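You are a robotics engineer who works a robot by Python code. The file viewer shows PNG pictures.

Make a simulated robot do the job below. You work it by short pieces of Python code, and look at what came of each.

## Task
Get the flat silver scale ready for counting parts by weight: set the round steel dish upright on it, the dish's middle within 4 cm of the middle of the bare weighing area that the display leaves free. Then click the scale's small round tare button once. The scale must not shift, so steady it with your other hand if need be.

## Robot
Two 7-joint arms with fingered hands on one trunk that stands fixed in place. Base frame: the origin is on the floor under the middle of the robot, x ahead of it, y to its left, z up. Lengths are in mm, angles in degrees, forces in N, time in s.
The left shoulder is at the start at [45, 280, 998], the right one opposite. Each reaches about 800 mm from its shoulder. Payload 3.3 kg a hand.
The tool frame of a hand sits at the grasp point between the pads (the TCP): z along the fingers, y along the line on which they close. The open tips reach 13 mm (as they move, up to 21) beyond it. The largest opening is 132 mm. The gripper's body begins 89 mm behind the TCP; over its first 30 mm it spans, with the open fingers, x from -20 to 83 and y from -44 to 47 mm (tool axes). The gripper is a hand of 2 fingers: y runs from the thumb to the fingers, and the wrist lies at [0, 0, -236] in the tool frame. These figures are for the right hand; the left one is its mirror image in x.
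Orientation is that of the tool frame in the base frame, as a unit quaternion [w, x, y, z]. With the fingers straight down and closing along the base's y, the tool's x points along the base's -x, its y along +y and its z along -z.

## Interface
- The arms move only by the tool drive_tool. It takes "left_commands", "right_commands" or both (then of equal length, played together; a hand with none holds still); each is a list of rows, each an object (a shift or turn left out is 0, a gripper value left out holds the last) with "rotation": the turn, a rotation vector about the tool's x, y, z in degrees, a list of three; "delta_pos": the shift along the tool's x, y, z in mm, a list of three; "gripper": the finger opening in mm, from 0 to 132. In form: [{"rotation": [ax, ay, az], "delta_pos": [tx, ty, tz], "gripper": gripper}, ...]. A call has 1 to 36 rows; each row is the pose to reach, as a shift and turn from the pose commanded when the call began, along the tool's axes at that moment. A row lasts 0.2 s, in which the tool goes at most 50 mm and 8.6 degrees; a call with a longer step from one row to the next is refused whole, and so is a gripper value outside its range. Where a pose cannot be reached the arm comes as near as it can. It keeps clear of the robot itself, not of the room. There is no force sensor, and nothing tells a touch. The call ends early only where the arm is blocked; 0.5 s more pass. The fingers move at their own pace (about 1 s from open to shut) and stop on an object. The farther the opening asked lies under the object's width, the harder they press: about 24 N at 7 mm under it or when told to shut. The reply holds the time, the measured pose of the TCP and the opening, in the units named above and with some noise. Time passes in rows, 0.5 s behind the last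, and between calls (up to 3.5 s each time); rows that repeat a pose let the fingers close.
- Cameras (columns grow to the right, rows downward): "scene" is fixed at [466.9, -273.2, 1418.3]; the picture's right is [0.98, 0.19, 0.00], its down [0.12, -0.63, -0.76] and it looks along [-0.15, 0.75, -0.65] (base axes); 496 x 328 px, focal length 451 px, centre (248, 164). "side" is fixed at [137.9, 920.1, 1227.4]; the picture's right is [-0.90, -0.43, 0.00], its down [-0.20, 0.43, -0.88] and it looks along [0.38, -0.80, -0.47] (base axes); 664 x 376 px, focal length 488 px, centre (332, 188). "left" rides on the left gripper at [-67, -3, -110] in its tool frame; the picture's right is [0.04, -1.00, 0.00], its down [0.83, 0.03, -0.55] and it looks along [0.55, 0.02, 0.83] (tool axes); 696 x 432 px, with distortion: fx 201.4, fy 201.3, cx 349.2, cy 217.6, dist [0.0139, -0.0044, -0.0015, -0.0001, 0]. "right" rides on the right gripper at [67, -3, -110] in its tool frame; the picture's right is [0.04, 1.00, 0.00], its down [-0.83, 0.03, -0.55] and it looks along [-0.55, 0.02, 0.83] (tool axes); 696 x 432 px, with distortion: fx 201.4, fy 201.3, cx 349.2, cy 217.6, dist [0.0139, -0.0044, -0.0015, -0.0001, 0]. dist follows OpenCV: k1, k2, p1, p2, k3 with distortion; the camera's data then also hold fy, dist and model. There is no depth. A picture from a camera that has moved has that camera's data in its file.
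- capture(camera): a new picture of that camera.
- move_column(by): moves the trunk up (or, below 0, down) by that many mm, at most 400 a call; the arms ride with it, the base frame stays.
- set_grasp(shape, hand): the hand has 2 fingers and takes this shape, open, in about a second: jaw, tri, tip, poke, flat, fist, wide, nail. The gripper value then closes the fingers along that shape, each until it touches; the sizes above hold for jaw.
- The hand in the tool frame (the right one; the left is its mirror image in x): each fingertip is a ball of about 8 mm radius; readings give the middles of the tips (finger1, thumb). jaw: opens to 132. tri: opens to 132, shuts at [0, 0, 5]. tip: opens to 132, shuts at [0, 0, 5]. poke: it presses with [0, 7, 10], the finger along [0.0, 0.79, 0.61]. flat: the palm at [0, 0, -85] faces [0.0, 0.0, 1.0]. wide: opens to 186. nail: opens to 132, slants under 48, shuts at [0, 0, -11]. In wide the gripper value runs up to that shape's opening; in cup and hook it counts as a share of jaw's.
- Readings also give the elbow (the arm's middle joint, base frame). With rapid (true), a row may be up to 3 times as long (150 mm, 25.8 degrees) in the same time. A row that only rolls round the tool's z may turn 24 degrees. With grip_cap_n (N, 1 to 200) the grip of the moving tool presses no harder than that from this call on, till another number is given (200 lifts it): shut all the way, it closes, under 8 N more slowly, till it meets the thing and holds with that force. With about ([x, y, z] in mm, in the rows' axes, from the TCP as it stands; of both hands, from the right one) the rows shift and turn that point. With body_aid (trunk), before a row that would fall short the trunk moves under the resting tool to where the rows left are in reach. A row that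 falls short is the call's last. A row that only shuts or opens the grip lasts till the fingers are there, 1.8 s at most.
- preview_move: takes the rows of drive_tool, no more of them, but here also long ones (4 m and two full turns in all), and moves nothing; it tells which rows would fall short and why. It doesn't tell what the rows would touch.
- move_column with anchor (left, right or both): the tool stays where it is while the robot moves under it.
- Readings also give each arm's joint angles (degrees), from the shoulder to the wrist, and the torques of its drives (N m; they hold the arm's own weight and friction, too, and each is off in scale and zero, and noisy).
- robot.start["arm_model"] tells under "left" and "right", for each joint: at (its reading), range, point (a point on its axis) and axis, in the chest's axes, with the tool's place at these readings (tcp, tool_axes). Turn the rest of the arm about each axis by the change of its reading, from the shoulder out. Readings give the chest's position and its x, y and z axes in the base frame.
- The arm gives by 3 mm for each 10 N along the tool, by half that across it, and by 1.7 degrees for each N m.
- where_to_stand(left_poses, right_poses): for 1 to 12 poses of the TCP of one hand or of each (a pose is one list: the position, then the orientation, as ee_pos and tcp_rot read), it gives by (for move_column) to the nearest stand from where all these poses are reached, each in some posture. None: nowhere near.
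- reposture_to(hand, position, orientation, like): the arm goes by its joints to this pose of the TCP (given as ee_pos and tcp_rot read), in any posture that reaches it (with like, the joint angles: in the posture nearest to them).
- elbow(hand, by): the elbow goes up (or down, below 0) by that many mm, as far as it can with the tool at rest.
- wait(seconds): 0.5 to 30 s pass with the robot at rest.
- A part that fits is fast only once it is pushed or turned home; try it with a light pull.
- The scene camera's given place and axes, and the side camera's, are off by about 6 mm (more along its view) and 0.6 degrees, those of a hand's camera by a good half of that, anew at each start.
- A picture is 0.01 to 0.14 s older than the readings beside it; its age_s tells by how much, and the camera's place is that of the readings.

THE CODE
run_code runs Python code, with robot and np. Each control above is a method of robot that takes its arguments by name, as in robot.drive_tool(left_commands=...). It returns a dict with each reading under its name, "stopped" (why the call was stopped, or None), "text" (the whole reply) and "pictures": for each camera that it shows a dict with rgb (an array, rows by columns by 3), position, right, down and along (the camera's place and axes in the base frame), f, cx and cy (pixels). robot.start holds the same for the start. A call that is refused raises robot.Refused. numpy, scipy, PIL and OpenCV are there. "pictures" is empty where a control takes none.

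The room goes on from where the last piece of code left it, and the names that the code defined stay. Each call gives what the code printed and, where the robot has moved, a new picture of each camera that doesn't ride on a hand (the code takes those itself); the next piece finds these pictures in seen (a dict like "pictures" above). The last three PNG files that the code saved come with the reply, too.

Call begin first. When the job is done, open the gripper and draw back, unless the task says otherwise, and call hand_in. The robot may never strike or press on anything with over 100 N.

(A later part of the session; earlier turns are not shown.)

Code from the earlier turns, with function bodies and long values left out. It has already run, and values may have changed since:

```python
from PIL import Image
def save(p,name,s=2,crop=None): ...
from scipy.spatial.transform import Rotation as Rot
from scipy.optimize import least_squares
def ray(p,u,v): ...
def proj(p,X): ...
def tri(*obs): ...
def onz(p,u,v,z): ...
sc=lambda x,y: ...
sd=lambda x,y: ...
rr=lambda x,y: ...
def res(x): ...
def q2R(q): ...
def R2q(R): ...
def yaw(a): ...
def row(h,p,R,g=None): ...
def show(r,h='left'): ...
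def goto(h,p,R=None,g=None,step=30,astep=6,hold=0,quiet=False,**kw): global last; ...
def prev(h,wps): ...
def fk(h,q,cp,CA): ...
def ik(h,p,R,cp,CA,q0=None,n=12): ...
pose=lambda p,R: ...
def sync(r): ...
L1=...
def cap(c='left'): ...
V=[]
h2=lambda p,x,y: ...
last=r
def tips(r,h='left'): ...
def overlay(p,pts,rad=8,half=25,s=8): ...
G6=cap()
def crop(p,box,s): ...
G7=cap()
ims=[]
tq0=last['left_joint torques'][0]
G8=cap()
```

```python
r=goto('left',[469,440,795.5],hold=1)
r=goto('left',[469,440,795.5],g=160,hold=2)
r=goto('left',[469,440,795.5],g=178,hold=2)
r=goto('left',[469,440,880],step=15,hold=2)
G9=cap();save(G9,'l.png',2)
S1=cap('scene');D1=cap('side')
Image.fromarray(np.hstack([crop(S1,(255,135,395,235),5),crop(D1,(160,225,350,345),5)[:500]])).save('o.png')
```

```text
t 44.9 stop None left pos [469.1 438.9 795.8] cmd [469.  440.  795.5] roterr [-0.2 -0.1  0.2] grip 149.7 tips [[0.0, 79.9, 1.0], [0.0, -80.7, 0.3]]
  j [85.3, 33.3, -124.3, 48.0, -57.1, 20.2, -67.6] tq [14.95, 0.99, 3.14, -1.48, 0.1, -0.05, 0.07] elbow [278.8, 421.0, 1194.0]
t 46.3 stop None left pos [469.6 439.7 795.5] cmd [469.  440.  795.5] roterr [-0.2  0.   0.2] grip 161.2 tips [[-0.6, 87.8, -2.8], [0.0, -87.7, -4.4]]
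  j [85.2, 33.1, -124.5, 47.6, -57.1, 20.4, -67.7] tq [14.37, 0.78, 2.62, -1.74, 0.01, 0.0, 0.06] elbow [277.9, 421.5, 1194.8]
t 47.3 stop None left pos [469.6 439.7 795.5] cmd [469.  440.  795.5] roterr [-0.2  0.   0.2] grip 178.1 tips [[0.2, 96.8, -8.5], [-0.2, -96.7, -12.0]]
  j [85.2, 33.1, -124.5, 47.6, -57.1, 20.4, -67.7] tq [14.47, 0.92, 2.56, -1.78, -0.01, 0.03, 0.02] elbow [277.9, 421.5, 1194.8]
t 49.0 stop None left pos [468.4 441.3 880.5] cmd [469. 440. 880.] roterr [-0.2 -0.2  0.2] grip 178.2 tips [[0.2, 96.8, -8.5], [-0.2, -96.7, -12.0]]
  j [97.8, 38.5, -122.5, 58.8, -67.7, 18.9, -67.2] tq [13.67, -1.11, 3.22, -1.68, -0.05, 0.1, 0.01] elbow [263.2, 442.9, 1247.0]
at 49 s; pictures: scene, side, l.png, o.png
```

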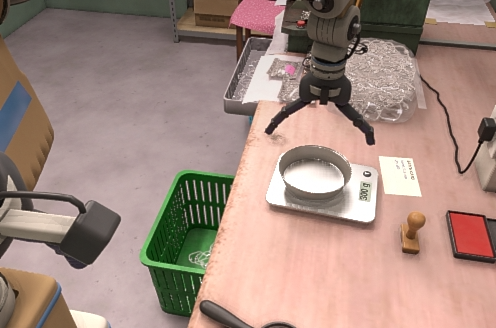

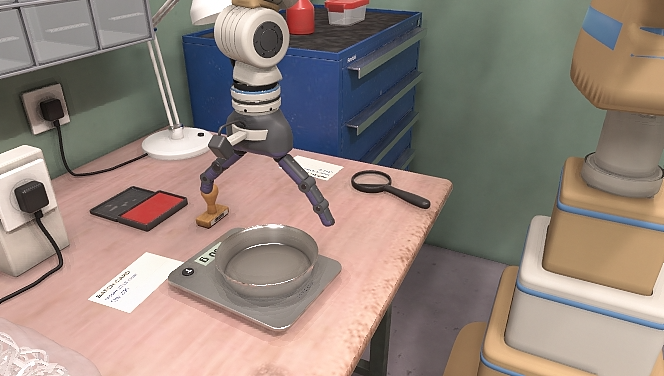

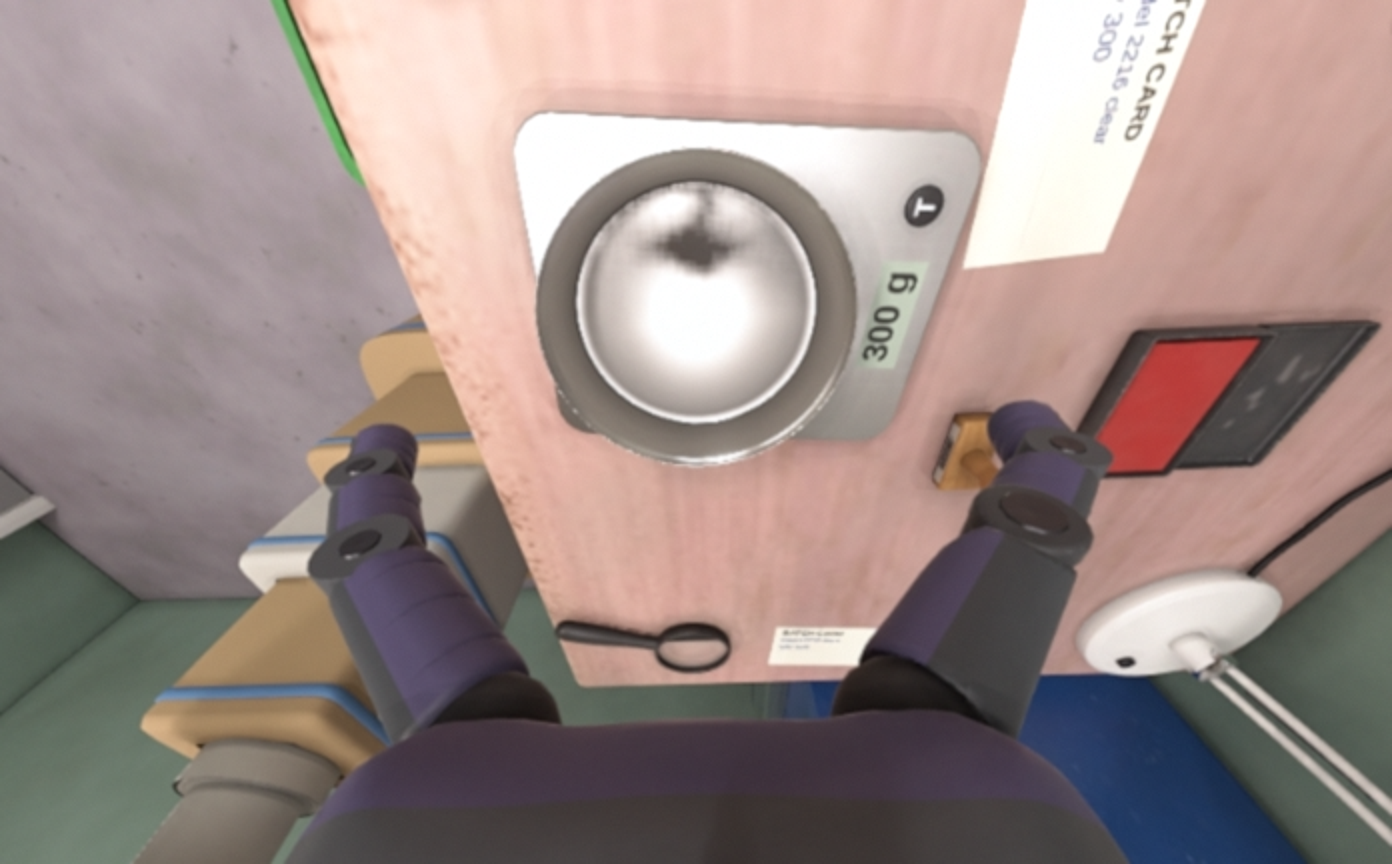

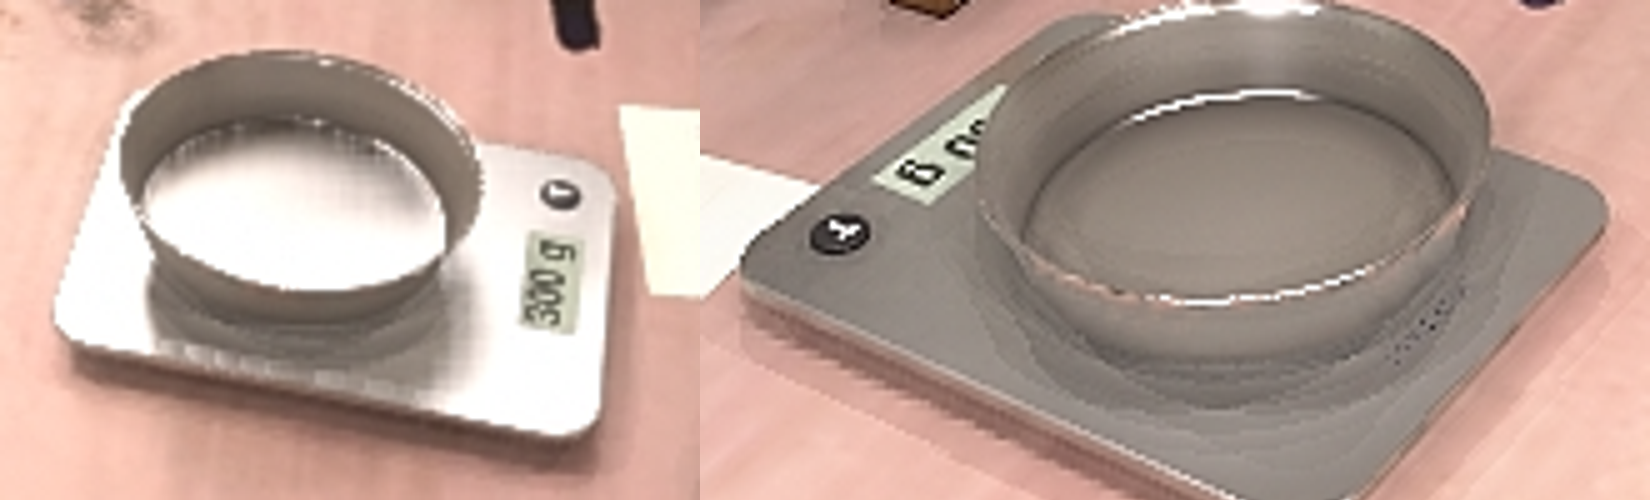

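```python
r=goto('left',[469,440,905],hold=1)
r=robot.set_grasp(shape='poke',hand='left');last=r;print(r['text'])
r=robot.wait(seconds=0.5);last=r;show(r)
G10=cap();save(G10,'l.png',2)
S2=cap('scene');D2=cap('side');T2=tips(r);print(T2)
Image.fromarray(np.hstack([crop(S2,(260,20,400,160),6),crop(D2,(190,80,330,220),6)])).save('o.png')
Image.fromarray(np.vstack([overlay(G10,T2,half=32,s=6),overlay(S2,T2,half=16,s=12),overlay(D2,T2,half=16,s=12)])).save('o2.png')
```

```text
t 49.8 stop None left pos [468.4 439.1 904.6] cmd [469. 440. 905.] roterr [-0.2 -0.2  0.2] grip 178.2 tips [[0.2, 96.8, -8.5], [-0.2, -96.7, -12.0]]
  j [101.2, 38.9, -122.1, 60.3, -70.9, 19.4, -67.3] tq [13.55, -1.55, 3.21, -1.76, -0.06, 0.06, 0.01] elbow [262.2, 443.6, 1259.6]
time: 51.4
left_ee_pos: [468.1, 439.0, 904.5]
left_tcp_rot: [0.001, 0.708, -0.706, 0.001]
left_grip_width: 0.0
left_shape: poke
left_fingertips: [[0.3, 9.3, -30.3], [0.0, 2.4, 4.9]]
left_joint angles: [101.2, 38.9, -122.1, 60.3, -70.9, 19.4, -67.3]
left_joint torques: [13.96, -0.9, 3.37, -1.39, 0.01, 0.0, 0.04]
left_elbow: [261.8, 442.9, 1261.4]
right_ee_pos: [290.5, -150.4, 1129.3]
right_tcp_rot: [0.0, 1.0, -0.001, -0.001]
right_grip_width: 132.4
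right_shape: jaw
right_fingertips: [[-0.6, 74.2, 5.4], [0.1, -74.5, 4.8]]
right_joint angles: [143.2, 20.2, -105.0, 119.3, -67.6, 44.2, -78.3]
right_joint torques: [7.87, -0.83, 4.98, -4.58, -0.02, -0.07, 0.09]
right_elbow: [201.5, -353.9, 1452.3]
trunk travel left (down, up): [-515.0, 246.0]
chest position: [9.0, 1.5, 1232.4]
chest axes: [[0.9998, 0.0, -0.0203], [0.0, 1.0, -0.0011], [0.0203, 0.0011, 0.9998]]
t 51.9 stop None left pos [468.1 439.  904.5] cmd [469. 440. 905.] roterr [-0.2  0.   0.2] grip 0.0 tips [[-0.5, 11.4, -33.1], [0.7, 0.2, 5.5]]
  j [101.2, 38.9, -122.1, 60.3, -70.9, 19.4, -67.3] tq [13.93, -0.93, 3.54, -1.42, -0.01, 0.03, 0.02] elbow [261.8, 442.9, 1261.4]
[[456.7 439.6 937.6]
 [467.9 438.3 899. ]]
at 52 s; pictures: scene, side, l.png, o.png, o2.png
```

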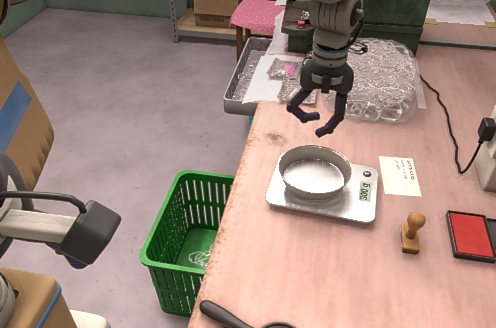

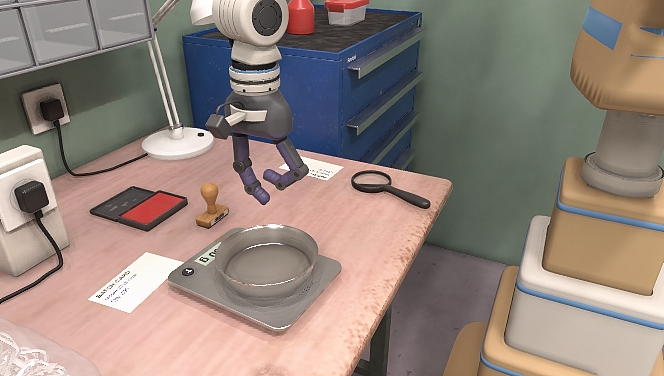

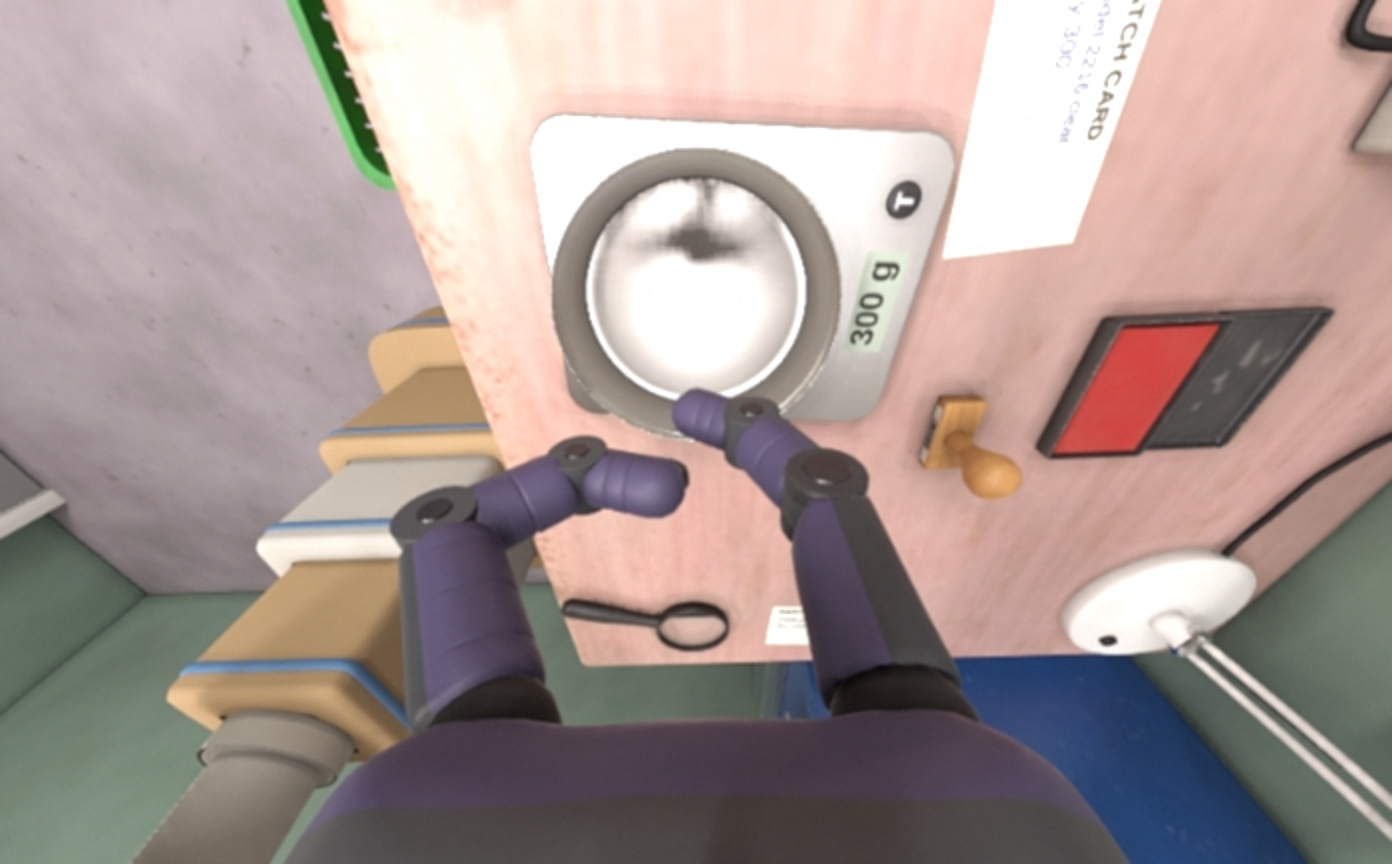

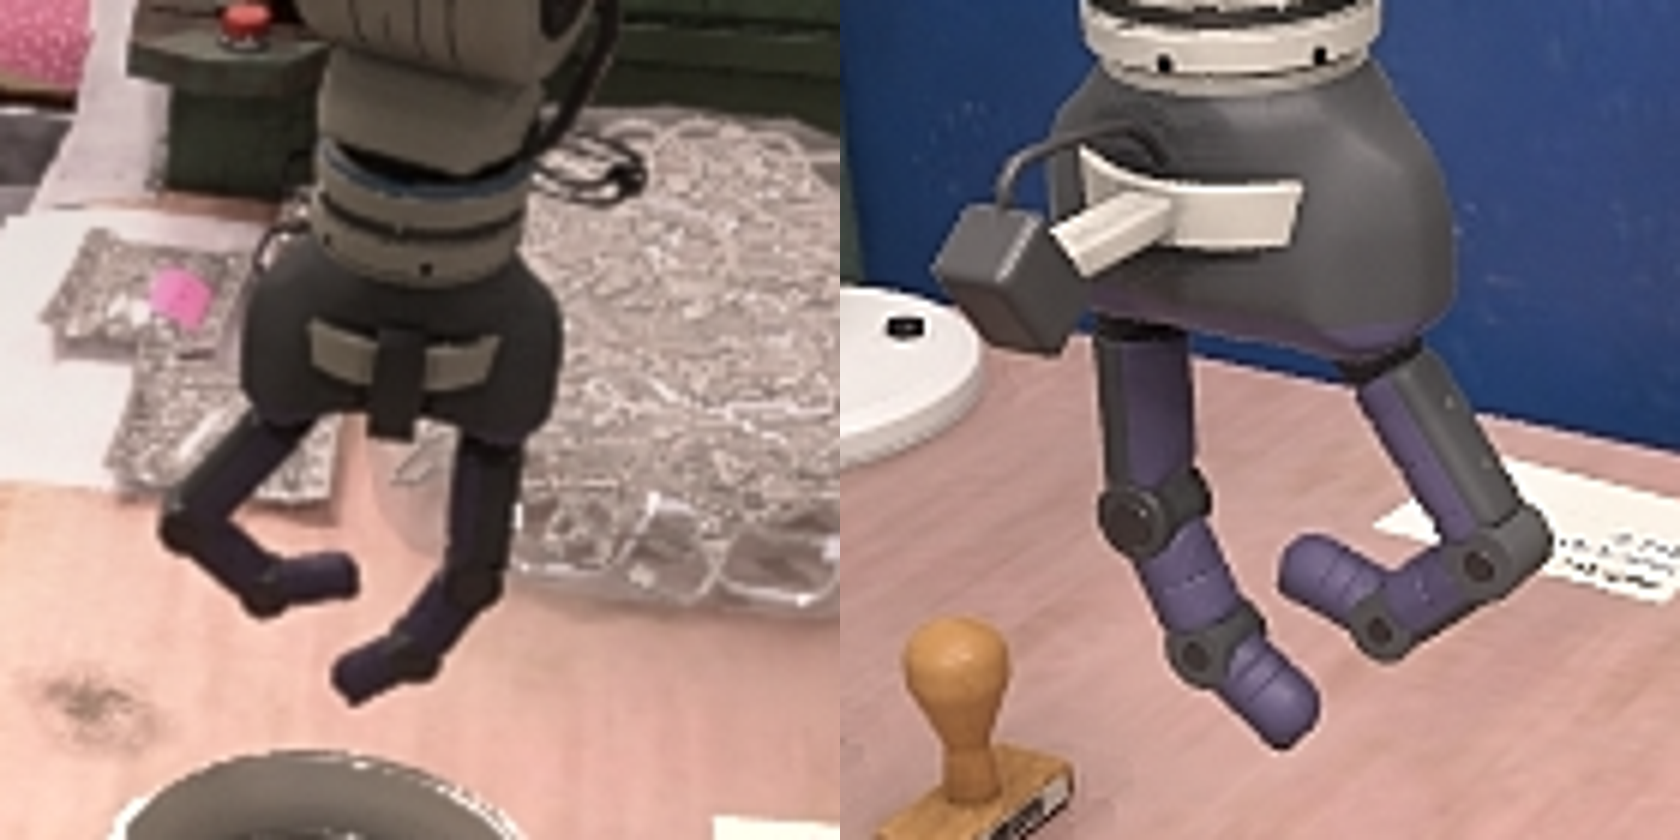

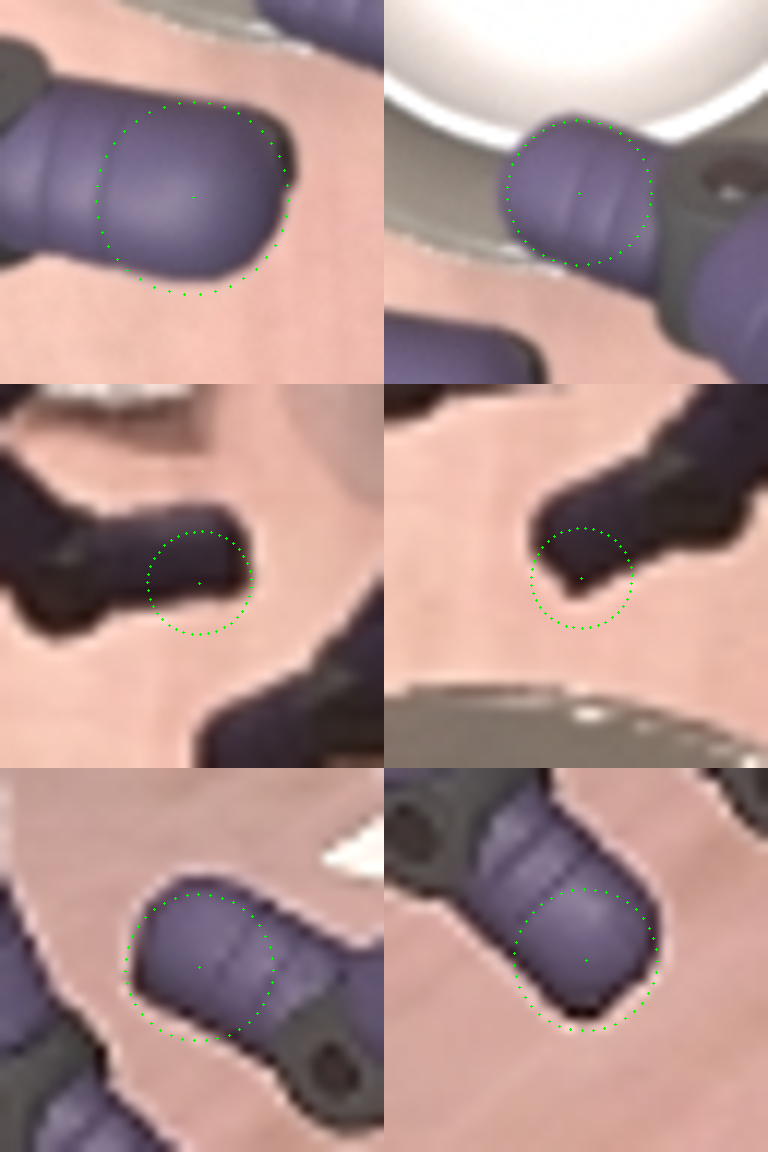

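```python
def Rp(yw,tilt,roll=0):
    # lean the wrist back toward the robot (about tool y), and roll about tool x so that the thumb is steeper
    R=yaw(yw)*Rot.from_euler('y',-tilt,degrees=True)*Rot.from_euler('x',-roll,degrees=True)
    return R
Rt=Rp(20,27,0);print(Rt.as_matrix().round(2).tolist())
print('thumb dir',(Rp(20,27,10).apply([0,.79,.61])).round(2).tolist(),(Rt.apply([0,.79,.61])).round(2).tolist())
cp=np.array(last['chest position']);CA=last['chest axes']
for dz in (0,-100,-150):
  for tilt in (20,27,35):
    for o in ik('left',np.array([580,487,778]),Rp(20,tilt,10),cp+[-dz*0.09,0,dz],CA,q0=[90,30,-120,50,-60,30,-130],n=1):print(dz,tilt,'   ',round(o[0]),o[1],o[2])
for tilt in (20,27,35):
    print(tilt,robot.where_to_stand(left_poses=[pose([580,487,z],Rp(20,tilt,10)) for z in (770,850)])['text'])
    prev('left',[([520,470,880],Rp(20,tilt,10)),([580,487,850],Rp(20,tilt,10)),([580,487,770],Rp(20,tilt,10))])
```

```text
[[-0.84, -0.34, 0.43], [-0.3, 0.94, 0.16], [-0.45, -0.0, -0.89]]
thumb dir [-0.1, 0.9, -0.41] [-0.01, 0.84, -0.54]
0 27     20 [  73.2   19.7 -125.5   21.8  -40.1    4.  -136.3] [ 289.5  356.4 1131.2]
0 35     31 [  71.7   31.5 -110.5   44.   -35.5  -20.6 -140.7] [ 270.2  409.6 1137.2]
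-100 20     25 [  89.5   26.2 -121.1   35.   -58.7    4.9 -141.7] [ 306.6  386.7 1111.5]
-100 27     27 [  88.2   36.3 -110.    53.7  -57.   -14.3 -138.5] [ 284.6  431.  1111. ]
-100 35     32 [  84.2   43.2 -104.    66.9  -52.3  -28.8 -136.5] [ 263.8  459.1 1099.1]
-150 20     20 [  97.7   30.  -121.3   44.4  -64.1    3.6 -139.6] [ 303.8  404.5 1099.3]
-150 27     21 [  96.6   38.7 -112.9   60.7  -62.6  -12.6 -134.7] [ 283.   441.6 1095.9]
-150 35     24 [  92.5   45.4 -105.9   73.1  -59.9  -27.3 -132. ] [ 263.4  468.3 1081.2]
20 by: -300.0
left hand would fall short: row 3 (row 3: joint 3 at its end (1 is at the shoulder); short by 50.0 mm and 0.0 degrees; the last pose is in reach with the trunk moved by -150.0 mm; with body_aid the robot looks for a place from which the rows are in reach)
left fingertips at the last pose, as now bent (base frame): [[567.0, 488.0, 802.0], [581.0, 488.0, 765.0]]
27 by: -300.0
every row is in reach
left fingertips at the last pose, as now bent (base frame): [[564.0, 486.0, 801.0], [582.0, 489.0, 766.0]]
35 by: -200.0
every row is in reach
left fingertips at the last pose, as now bent (base frame): [[560.0, 485.0, 798.0], [582.0, 489.0, 766.0]]
at 52 s; pictures: scene, side
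```

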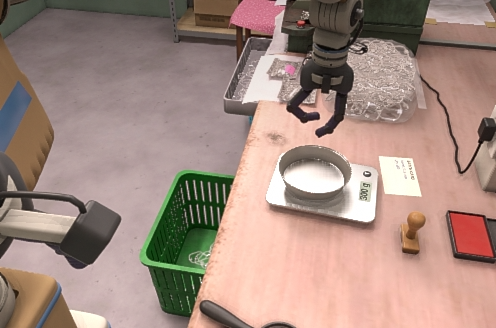

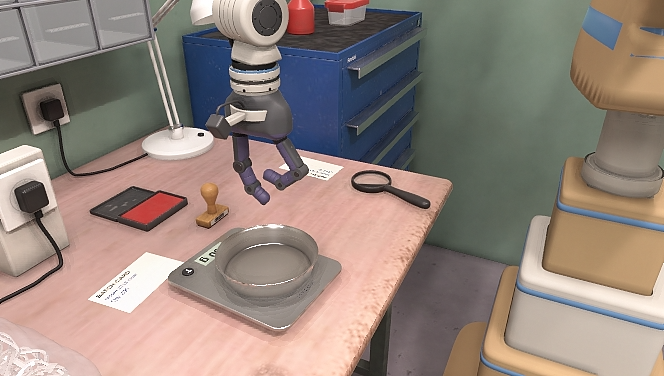

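```python
RP=Rp(20,25,-12);print('thumb',RP.apply([0,.79,.61]).round(2).tolist(),'z',RP.apply([0,0,1]).round(2).tolist())
for o in ik('left',np.array([580,487,778]),RP,cp+[11,0,-120],CA,q0=[90,30,-120,50,-60,30,-130],n=1):print(round(o[0]),o[1],o[2])
prev('left',[([540,480,890],RP)])
r=goto('left',[540,480,890],RP,hold=1)
if not r['stopped']:
    r=robot.move_column(by=-120,anchor='left');last=r;print(r['text']);show(r)
```

```text
thumb [0.08, 0.72, -0.69] z [0.46, -0.05, -0.89]
24 [  91.2   50.  -111.3   57.9  -44.1    8.5 -148.1] [ 244.5  485.9 1103.6]
every row is in reach
left fingertips at the last pose, as now bent (base frame): [[522.0, 492.0, 917.0], [542.0, 480.0, 886.0]]
t 54.9 stop None left pos [540.9 480.7 889.4] cmd [540. 480. 890.] roterr [ 0.2 -0.   0. ] grip 0.0 tips [[-0.5, 11.4, -33.1], [0.7, 0.2, 5.5]]
  j [99.6, 54.5, -126.6, 73.1, -35.9, 5.3, -138.4] tq [12.82, -0.82, 4.54, -1.17, 0.72, -0.15, 0.08] elbow [211.6, 504.8, 1245.2]
time: 57.2
left_ee_pos: [540.2, 478.8, 890.9]
left_tcp_rot: [0.23, -0.146, 0.96, -0.062]
left_grip_width: 0.0
left_shape: poke
left_fingertips: [[-0.5, 11.4, -33.1], [0.7, 0.2, 5.5]]
left_joint angles: [119.3, 58.1, -122.0, 79.0, -55.9, 8.0, -139.2]
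left_joint torques: [11.02, -4.62, 5.03, -1.52, 0.76, -0.15, 0.05]
left_elbow: [195.4, 517.1, 1180.0]
right_ee_pos: [288.9, -151.0, 1009.4]
right_tcp_rot: [0.0, 1.0, -0.001, -0.001]
right_grip_width: 132.4
right_shape: jaw
right_fingertips: [[-0.6, 74.2, 5.4], [0.1, -74.5, 4.8]]
right_joint angles: [134.3, 21.6, -89.2, 120.1, -83.2, 40.9, -78.5]
right_joint torques: [8.09, -0.64, 5.27, -3.81, 0.02, -0.2, 0.15]
right_elbow: [241.1, -360.6, 1300.1]
trunk travel left (down, up): [-395.0, 366.0]
chest position: [15.9, 0.6, 1114.6]
chest axes: [[0.9984, -0.0001, -0.057], [0.0, 1.0, -0.0014], [0.057, 0.0014, 0.9984]]
t 57.2 stop None left pos [540.2 478.8 890.9] cmd [540. 480. 890.] roterr [ 0.1 -0.  -0. ] grip 0.0 tips [[-0.5, 11.4, -33.1], [0.7, 0.2, 5.5]]
  j [119.3, 58.1, -122.0, 79.0, -55.9, 8.0, -139.2] tq [11.02, -4.62, 5.03, -1.52, 0.76, -0.15, 0.05] elbow [195.4, 517.1, 1180.0]
at 57 s; pictures: scene, side
```

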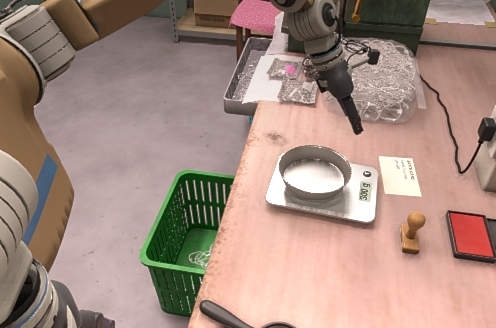

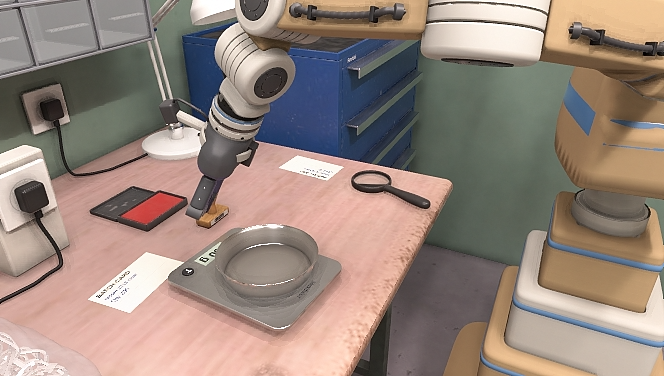

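```python
W=[cap()]
prev('left',[([579,487,850],RP),([579,487,770],RP)])
for p in ([579,487,850],[579,487,810]):
    r=goto('left',p,RP,step=15,hold=2)
    if r['stopped']:break
    W.append(cap())
for i,w in enumerate(W[1:]):save(w,f'w{i}.png',2)
S3=cap('scene');D3=cap('side');T3=tips(r);print(T3)
Image.fromarray(np.hstack([crop(S3,(300,100,410,210),7),crop(D3,(140,190,250,300),7)])).save('o.png')
```

```text
every row is in reach
left fingertips at the last pose, as now bent (base frame): [[562.0, 499.0, 797.0], [582.0, 487.0, 765.0]]
t 58.5 stop None left pos [578.9 488.5 849.9] cmd [579. 487. 850.] roterr [ 0.1 -0.  -0. ] grip 0.0 tips [[-0.5, 11.4, -33.1], [0.7, 0.2, 5.5]]
  j [109.3, 50.0, -122.8, 63.4, -48.0, 13.3, -142.4] tq [13.43, -2.06, 4.53, -1.36, 0.78, -0.12, 0.08] elbow [230.1, 487.1, 1156.6]
t 59.5 stop None left pos [580.1 488.4 808.7] cmd [579. 487. 810.] roterr [ 0.1 -0.  -0. ] grip 0.0 tips [[-0.5, 11.4, -33.1], [0.7, 0.2, 5.5]]
  j [103.0, 49.7, -122.4, 62.1, -42.6, 11.8, -142.1] tq [13.12, -0.82, 4.36, -1.43, 0.71, -0.1, 0.05] elbow [239.3, 487.5, 1135.8]
[[562.4 501.1 836.1]
 [582.  488.1 803.5]]
at 60 s; pictures: scene, side, w0.png, w1.png, o.png
```

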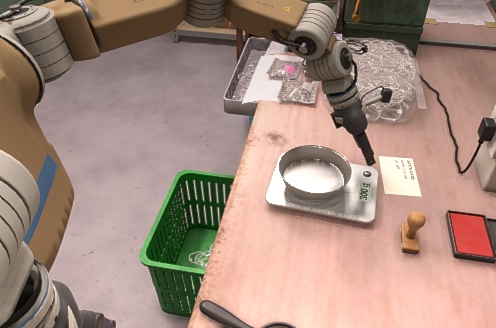

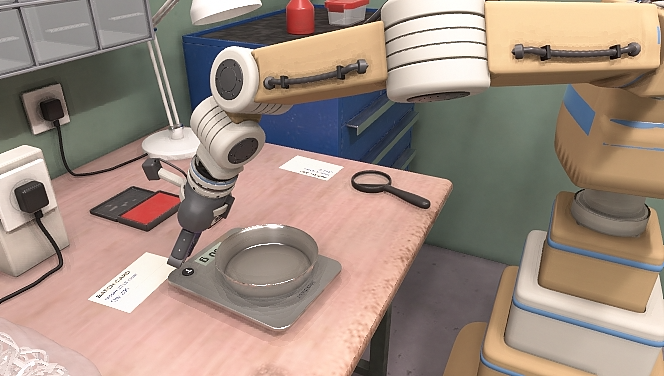

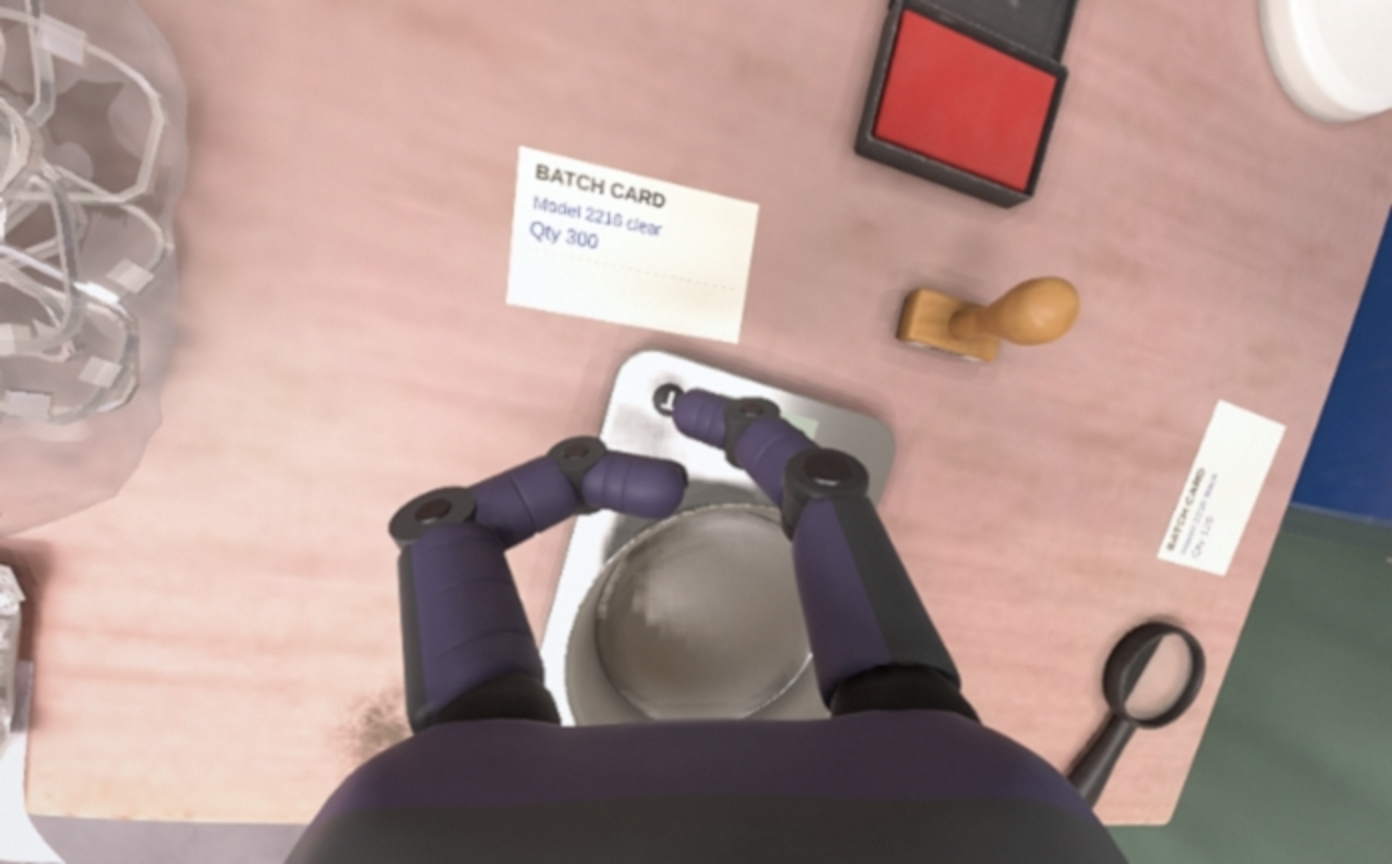

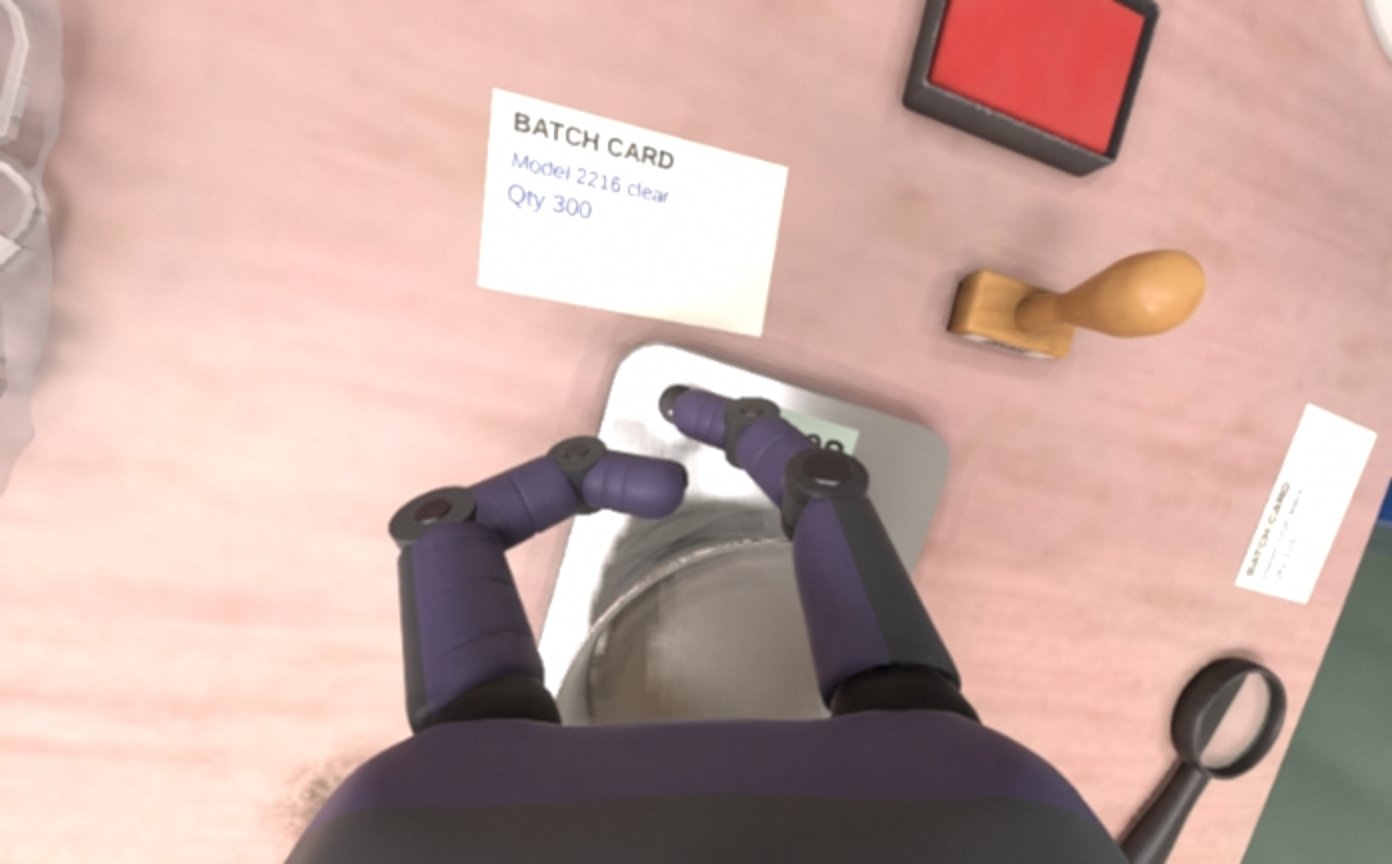

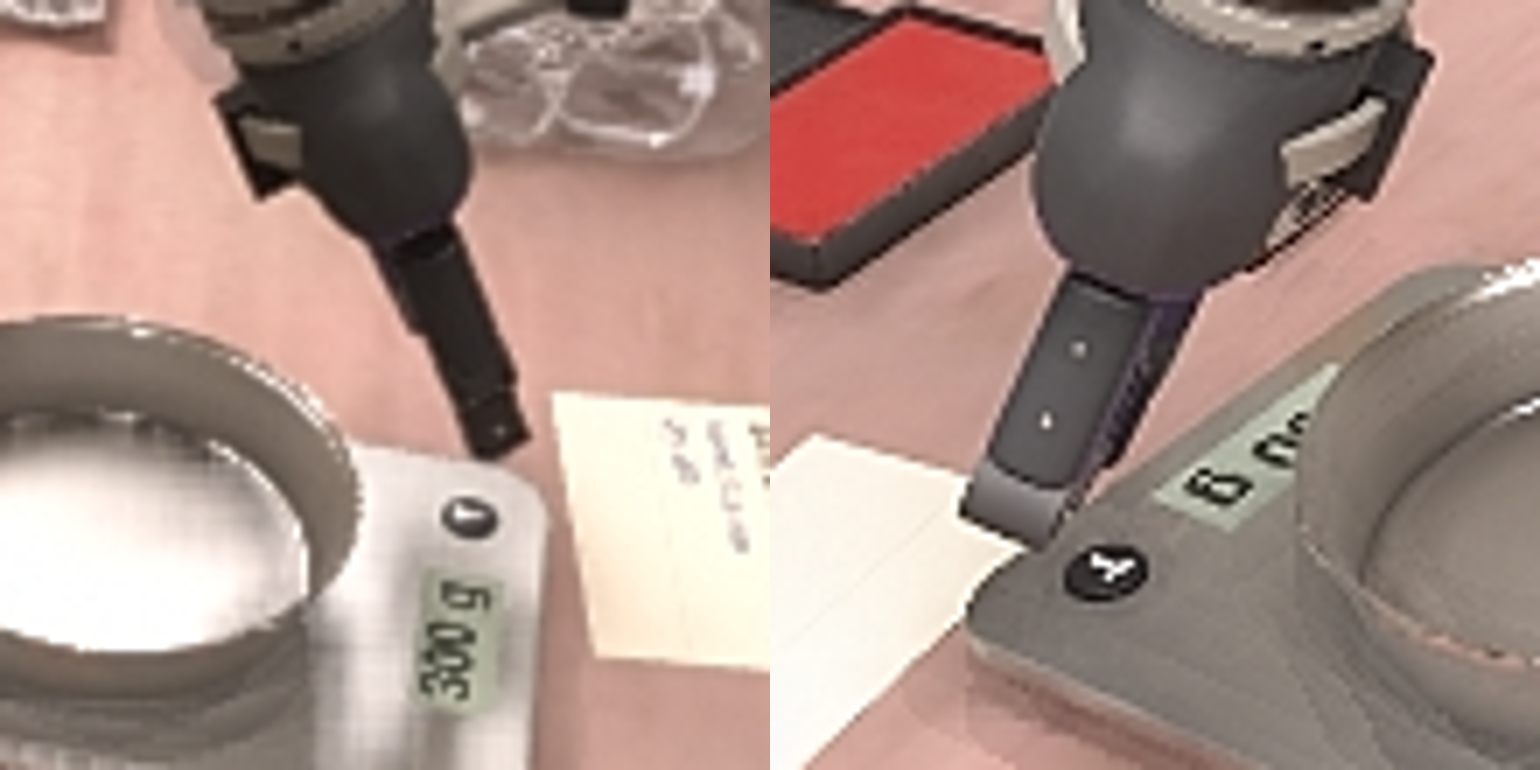

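```python
views=dict(L1=L1,V0=V[0],V1=V[1],V2=V[2],G6=G6,G7=G7,G9=G9,G10=G10,W0=W[0],W1=W[1],W2=W[2])
O={'btn':dict(L1=(924,151),V0=(883,282),V1=(1029,321),V2=(874.5,125),G6=(993,217),G7=(1048,224),G9=(924,205.5),G10=(904,199.5),W1=(668,399),W2=(679,404)),
'c1':dict(L1=(955,206),V0=(928,334),V1=(1054,366),V2=(931,217),G6=(1029,294),G7=(1077,310),G9=(964,269),G10=(943,259),W1=(738,343),W2=(762,336)),
'c2':dict(L1=(1065,190),V0=(1069,319),V1=(1195,351),V2=(1104,194),G6=(1207,273),G7=(1282,287),G9=(1105,252),G10=(1073,242),W1=(759,205),W2=(788,167)),
'c3':dict(V0=(1193,2),V1=(1363,58),W1=(520,146),W2=(493,88)),
'c4':dict(V0=(992,30),V1=(1169,80),W1=(507,303),W2=(478,286)),
'k1':dict(L1=(790,579),V0=(752,695),V2=(736,680),G6=(777,716),G9=(768,664),G10=(766,644),W1=(1225,575),W2=(1305,603)),
'k2':dict(L1=(798,541),V0=(757,662),V2=(741,641),G6=(785,680),G9=(776,627),G10=(773,606),W1=(1157,559),W2=(1235,585)),
}
names=list(O)
X0=np.array([tri(*[h2(views[k],*q) for k,q in O[n].items()])[0] for n in names]);print(X0)
def adj(p,x):
    M=np.array([p['right'],p['down'],p['along']]).T
    M2=M@Rot.from_rotvec(x[3:6],degrees=True).as_matrix()
    q=dict(p);q['position']=p['position']+M@x[:3];q['right'],q['down'],q['along']=M2.T
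    q['f']=p['f']*(1+x[6]);
    if 'fy' in p:q['fy']=p['fy']*(1+x[6])
    return q
def F(x):
    X=x[7:].reshape(-1,3);out=[]
    for i,n in enumerate(names):
        for k,q in O[n].items():
            out+=list((proj(adj(views[k],x[:7]),X[i])[0]-(np.array(q)/2-.25))/0.7)
    zs=X[1:,2];out+=list((zs-zs.mean())/0.5)
    return np.r_[out,x[:3]/3,x[3:6]/0.35,x[6]/0.005]
s=least_squares(F,np.r_[np.zeros(7),X0.ravel()],loss='soft_l1');xc=s.x[:7]
print(xc.round(3).tolist());print(dict(zip(names,s.x[7:].reshape(-1,3))));print(np.std(s.fun))
print('btn on z',[(k,onz(*h2(views[k],*O['btn'][k]),770)) for k in ('W1','W2')])
print('btn adj on z',[(k,onz(*h2(adj(views[k],xc),*O['btn'][k]),770)) for k in O['btn']])
print('tip px',2*proj(W[2],T3[1])+.5,2*proj(adj(W[2],xc),T3[1])+.5)
B=s.x[7:10]
Image.fromarray(np.vstack([overlay(W[2],[T3[1],B],half=25,s=10),overlay(adj(W[2],xc),[T3[1],B],half=25,s=10)])).save('o.png')
```

```text
[[580.2 486.9 763.3]
 [620.2 452.4 744.5]
 [696.1 458.2 744.3]
 [684.9 583.3 747.3]
 [609.9 577.9 747.2]
 [534.5  13.1 742.3]
 [538.2  88.8 741.9]]
[-0.281, -3.269, -0.866, -0.119, 0.226, 0.75, -0.001]
{'btn': array([582.9, 488.2, 762.4]), 'c1': array([622.6, 453.2, 744.7]), 'c2': array([699. , 458.3, 744.9]), 'c3': array([690.9, 583.9, 744.8]), 'c4': array([614.4, 579.1, 744.7]), 'k1': array([532.3,  16.5, 744.8]), 'k2': array([536.8,  92.4, 744.8])}
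0.7775156940442037
btn on z [('W1', array([580.9, 490.3, 770. ])), ('W2', array([579.8, 488.8, 770. ]))]
btn adj on z [('L1', array([579.1, 487. , 770. ])), ('V0', array([580. , 490.9, 770. ])), ('V1', array([577.1, 490.7, 770. ])), ('V2', array([578.9, 487.8, 770. ])), ('G6', array([577.9, 489.4, 770. ])), ('G7', array([577.3, 488.9, 770. ])), ('G9', array([579. , 489.3, 770. ])), ('G10', array([579.3, 488.9, 770. ])), ('W1', array([584.1, 490.3, 770. ])), ('W2', array([583. , 488.9, 770. ]))]
tip px [[694.6 403.7]] [[693.6 413. ]]
at 60 s; pictures: o.png
```

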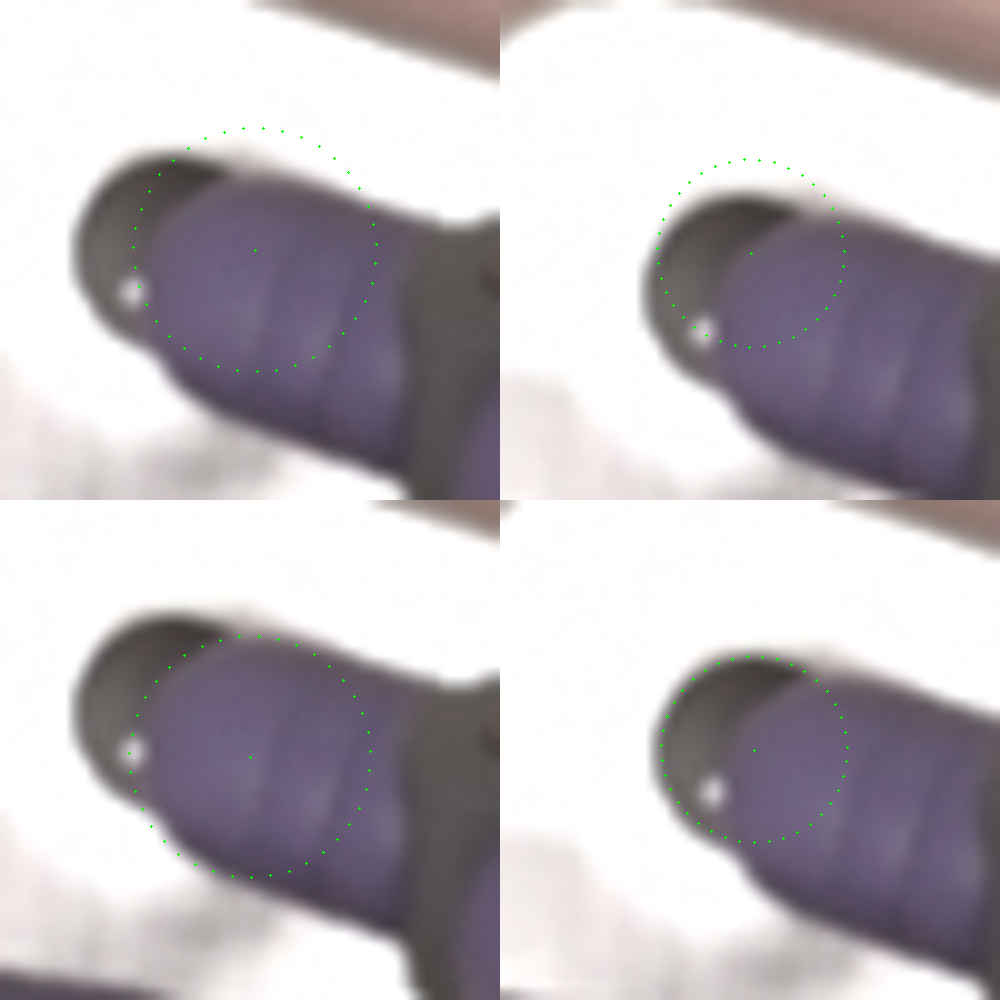

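```python
def disp(p):
    g=np.array(p['rgb']).astype(float)[183:201,360:371].mean(2);return (g-g.mean())/g.std()
ref=disp(cap('scene'))
r=goto('left',[580,487.5,792],RP,step=6,hold=1)
log=[];ims=[]
def look():
    s=cap('scene');d=cap('side')
    ims.append(np.hstack([crop(s,(340,150,395,210),6),crop(d,(160,235,230,295),6)]))
    return float((disp(s)*ref).mean())
print(look(),tips(r)[1])
tq0=r['left_joint torques'][0]
for z in np.arange(790,781,-2.0):
    r=goto('left',[580,487.5,z],RP,hold=1,quiet=True);c=look()
    print(z,r['left_ee_pos'],tips(r)[1],r['left_joint torques'],round(c,3))
    if c<0.9 or r['left_joint torques'][0]<tq0-1.3 or r['stopped']:break
Image.fromarray(np.vstack(ims[-3:])).save('o.png')
W.append(cap());save(W[-1],'l.png',5,(270,150,450,280))
```

```text
t 60.7 stop None left pos [580.1 487.9 789.2] cmd [580.  487.5 792. ] roterr [ 0.1 -0.  -0. ] grip 0.0 tips [[-0.5, 11.4, -33.1], [0.7, 0.2, 5.5]]
  j [99.9, 48.9, -122.3, 60.2, -40.0, 11.9, -142.2] tq [13.25, -1.06, 4.19, -1.39, 0.73, -0.13, 0.03] elbow [240.5, 486.6, 1125.2]
0.9753111104996591 [582.  487.6 784. ]
790.0 [580.3, 486.6, 788.4] [582.2 486.3 783.2] [13.06, -0.34, 4.39, -1.41, 0.73, -0.13, 0.06] 0.971
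788.0 [580.5, 488.1, 788.0] [582.4 487.8 782.8] [13.52, -0.83, 4.27, -1.4, 0.7, -0.13, 0.04] 0.972
786.0 [579.6, 487.5, 785.6] [581.5 487.2 780.4] [13.23, -1.11, 4.05, -1.76, 0.73, -0.1, 0.06] 0.97
784.0 [580.3, 487.5, 783.9] [582.9 487.1 780.6] [12.33, -0.84, 3.42, -1.54, 0.43, -0.09, 0.04] 0.965
782.0 [580.5, 487.2, 783.4] [583.  487.8 778.3] [10.47, -0.03, 2.5, -1.17, -0.02, 0.03, 0.02] 0.971
at 64 s; pictures: scene, side, o.png, l.png
```

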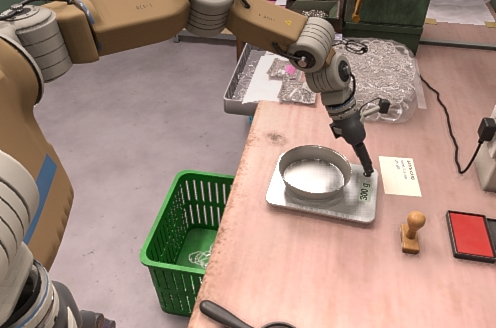

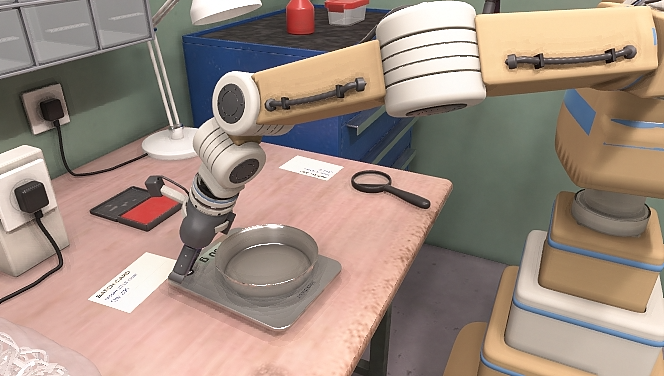

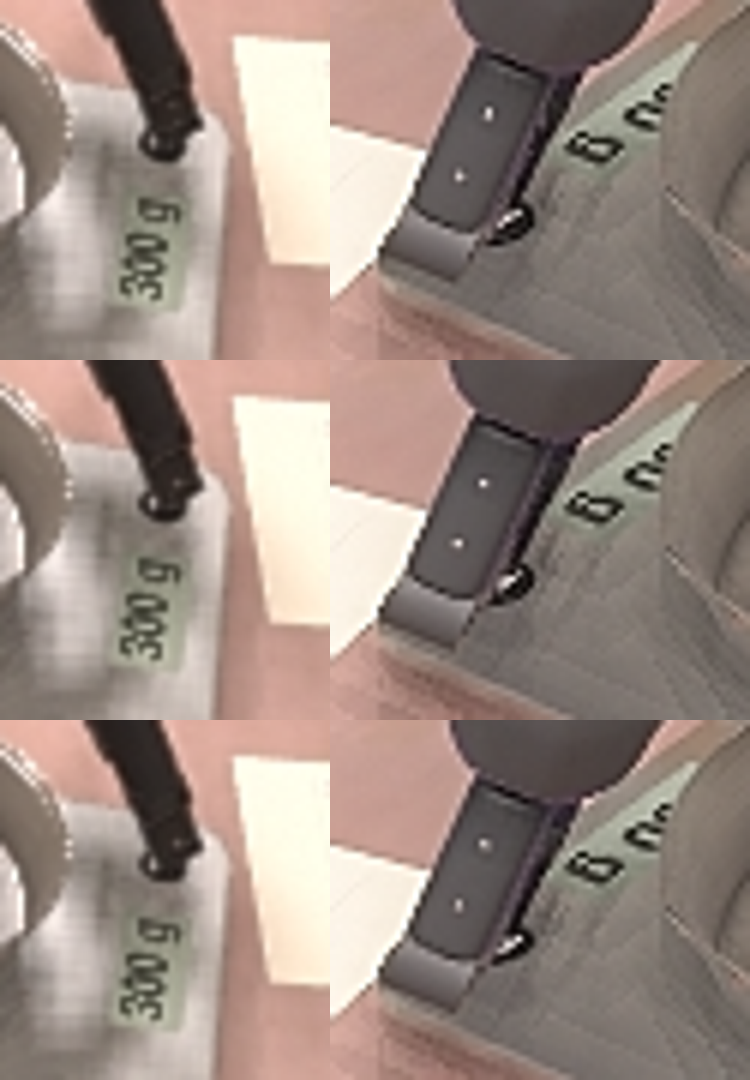

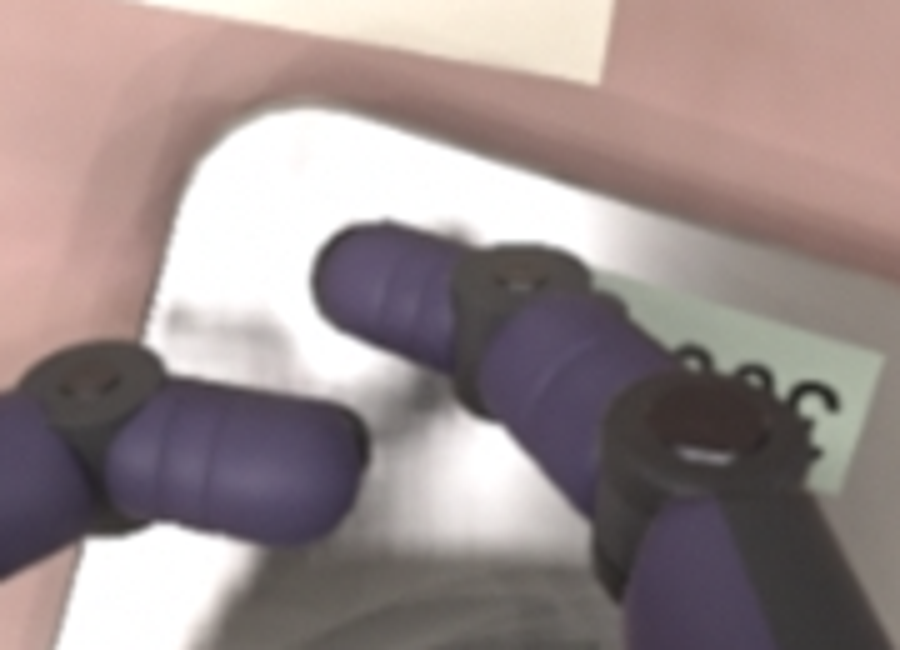

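```python
ims=[]
for z in (780.5,779):
    r=goto('left',[580,487.5,z],RP,hold=1,quiet=True);c=look()
    print(z,r['left_ee_pos'],tips(r)[1],r['left_joint torques'],round(c,3))
    if c<0.9 or r['left_joint torques'][0]<tq0-5.5 or r['stopped']:break
Image.fromarray(np.vstack(ims[-3:])).save('o.png')
W.append(cap());save(W[-1],'l.png',5,(270,150,450,280))
```

```text
780.5 [580.9, 488.7, 783.0] [583.  488.7 779.9] [9.98, -0.21, 2.44, -0.46, -0.04, 0.12, 0.03] 0.967
779 [581.1, 488.2, 783.3] [583.  488.7 779.5] [9.31, -1.7, 2.1, -1.11, 0.03, 0.03, 0.03] 0.966
at 65 s; pictures: scene, side, o.png, l.png
```

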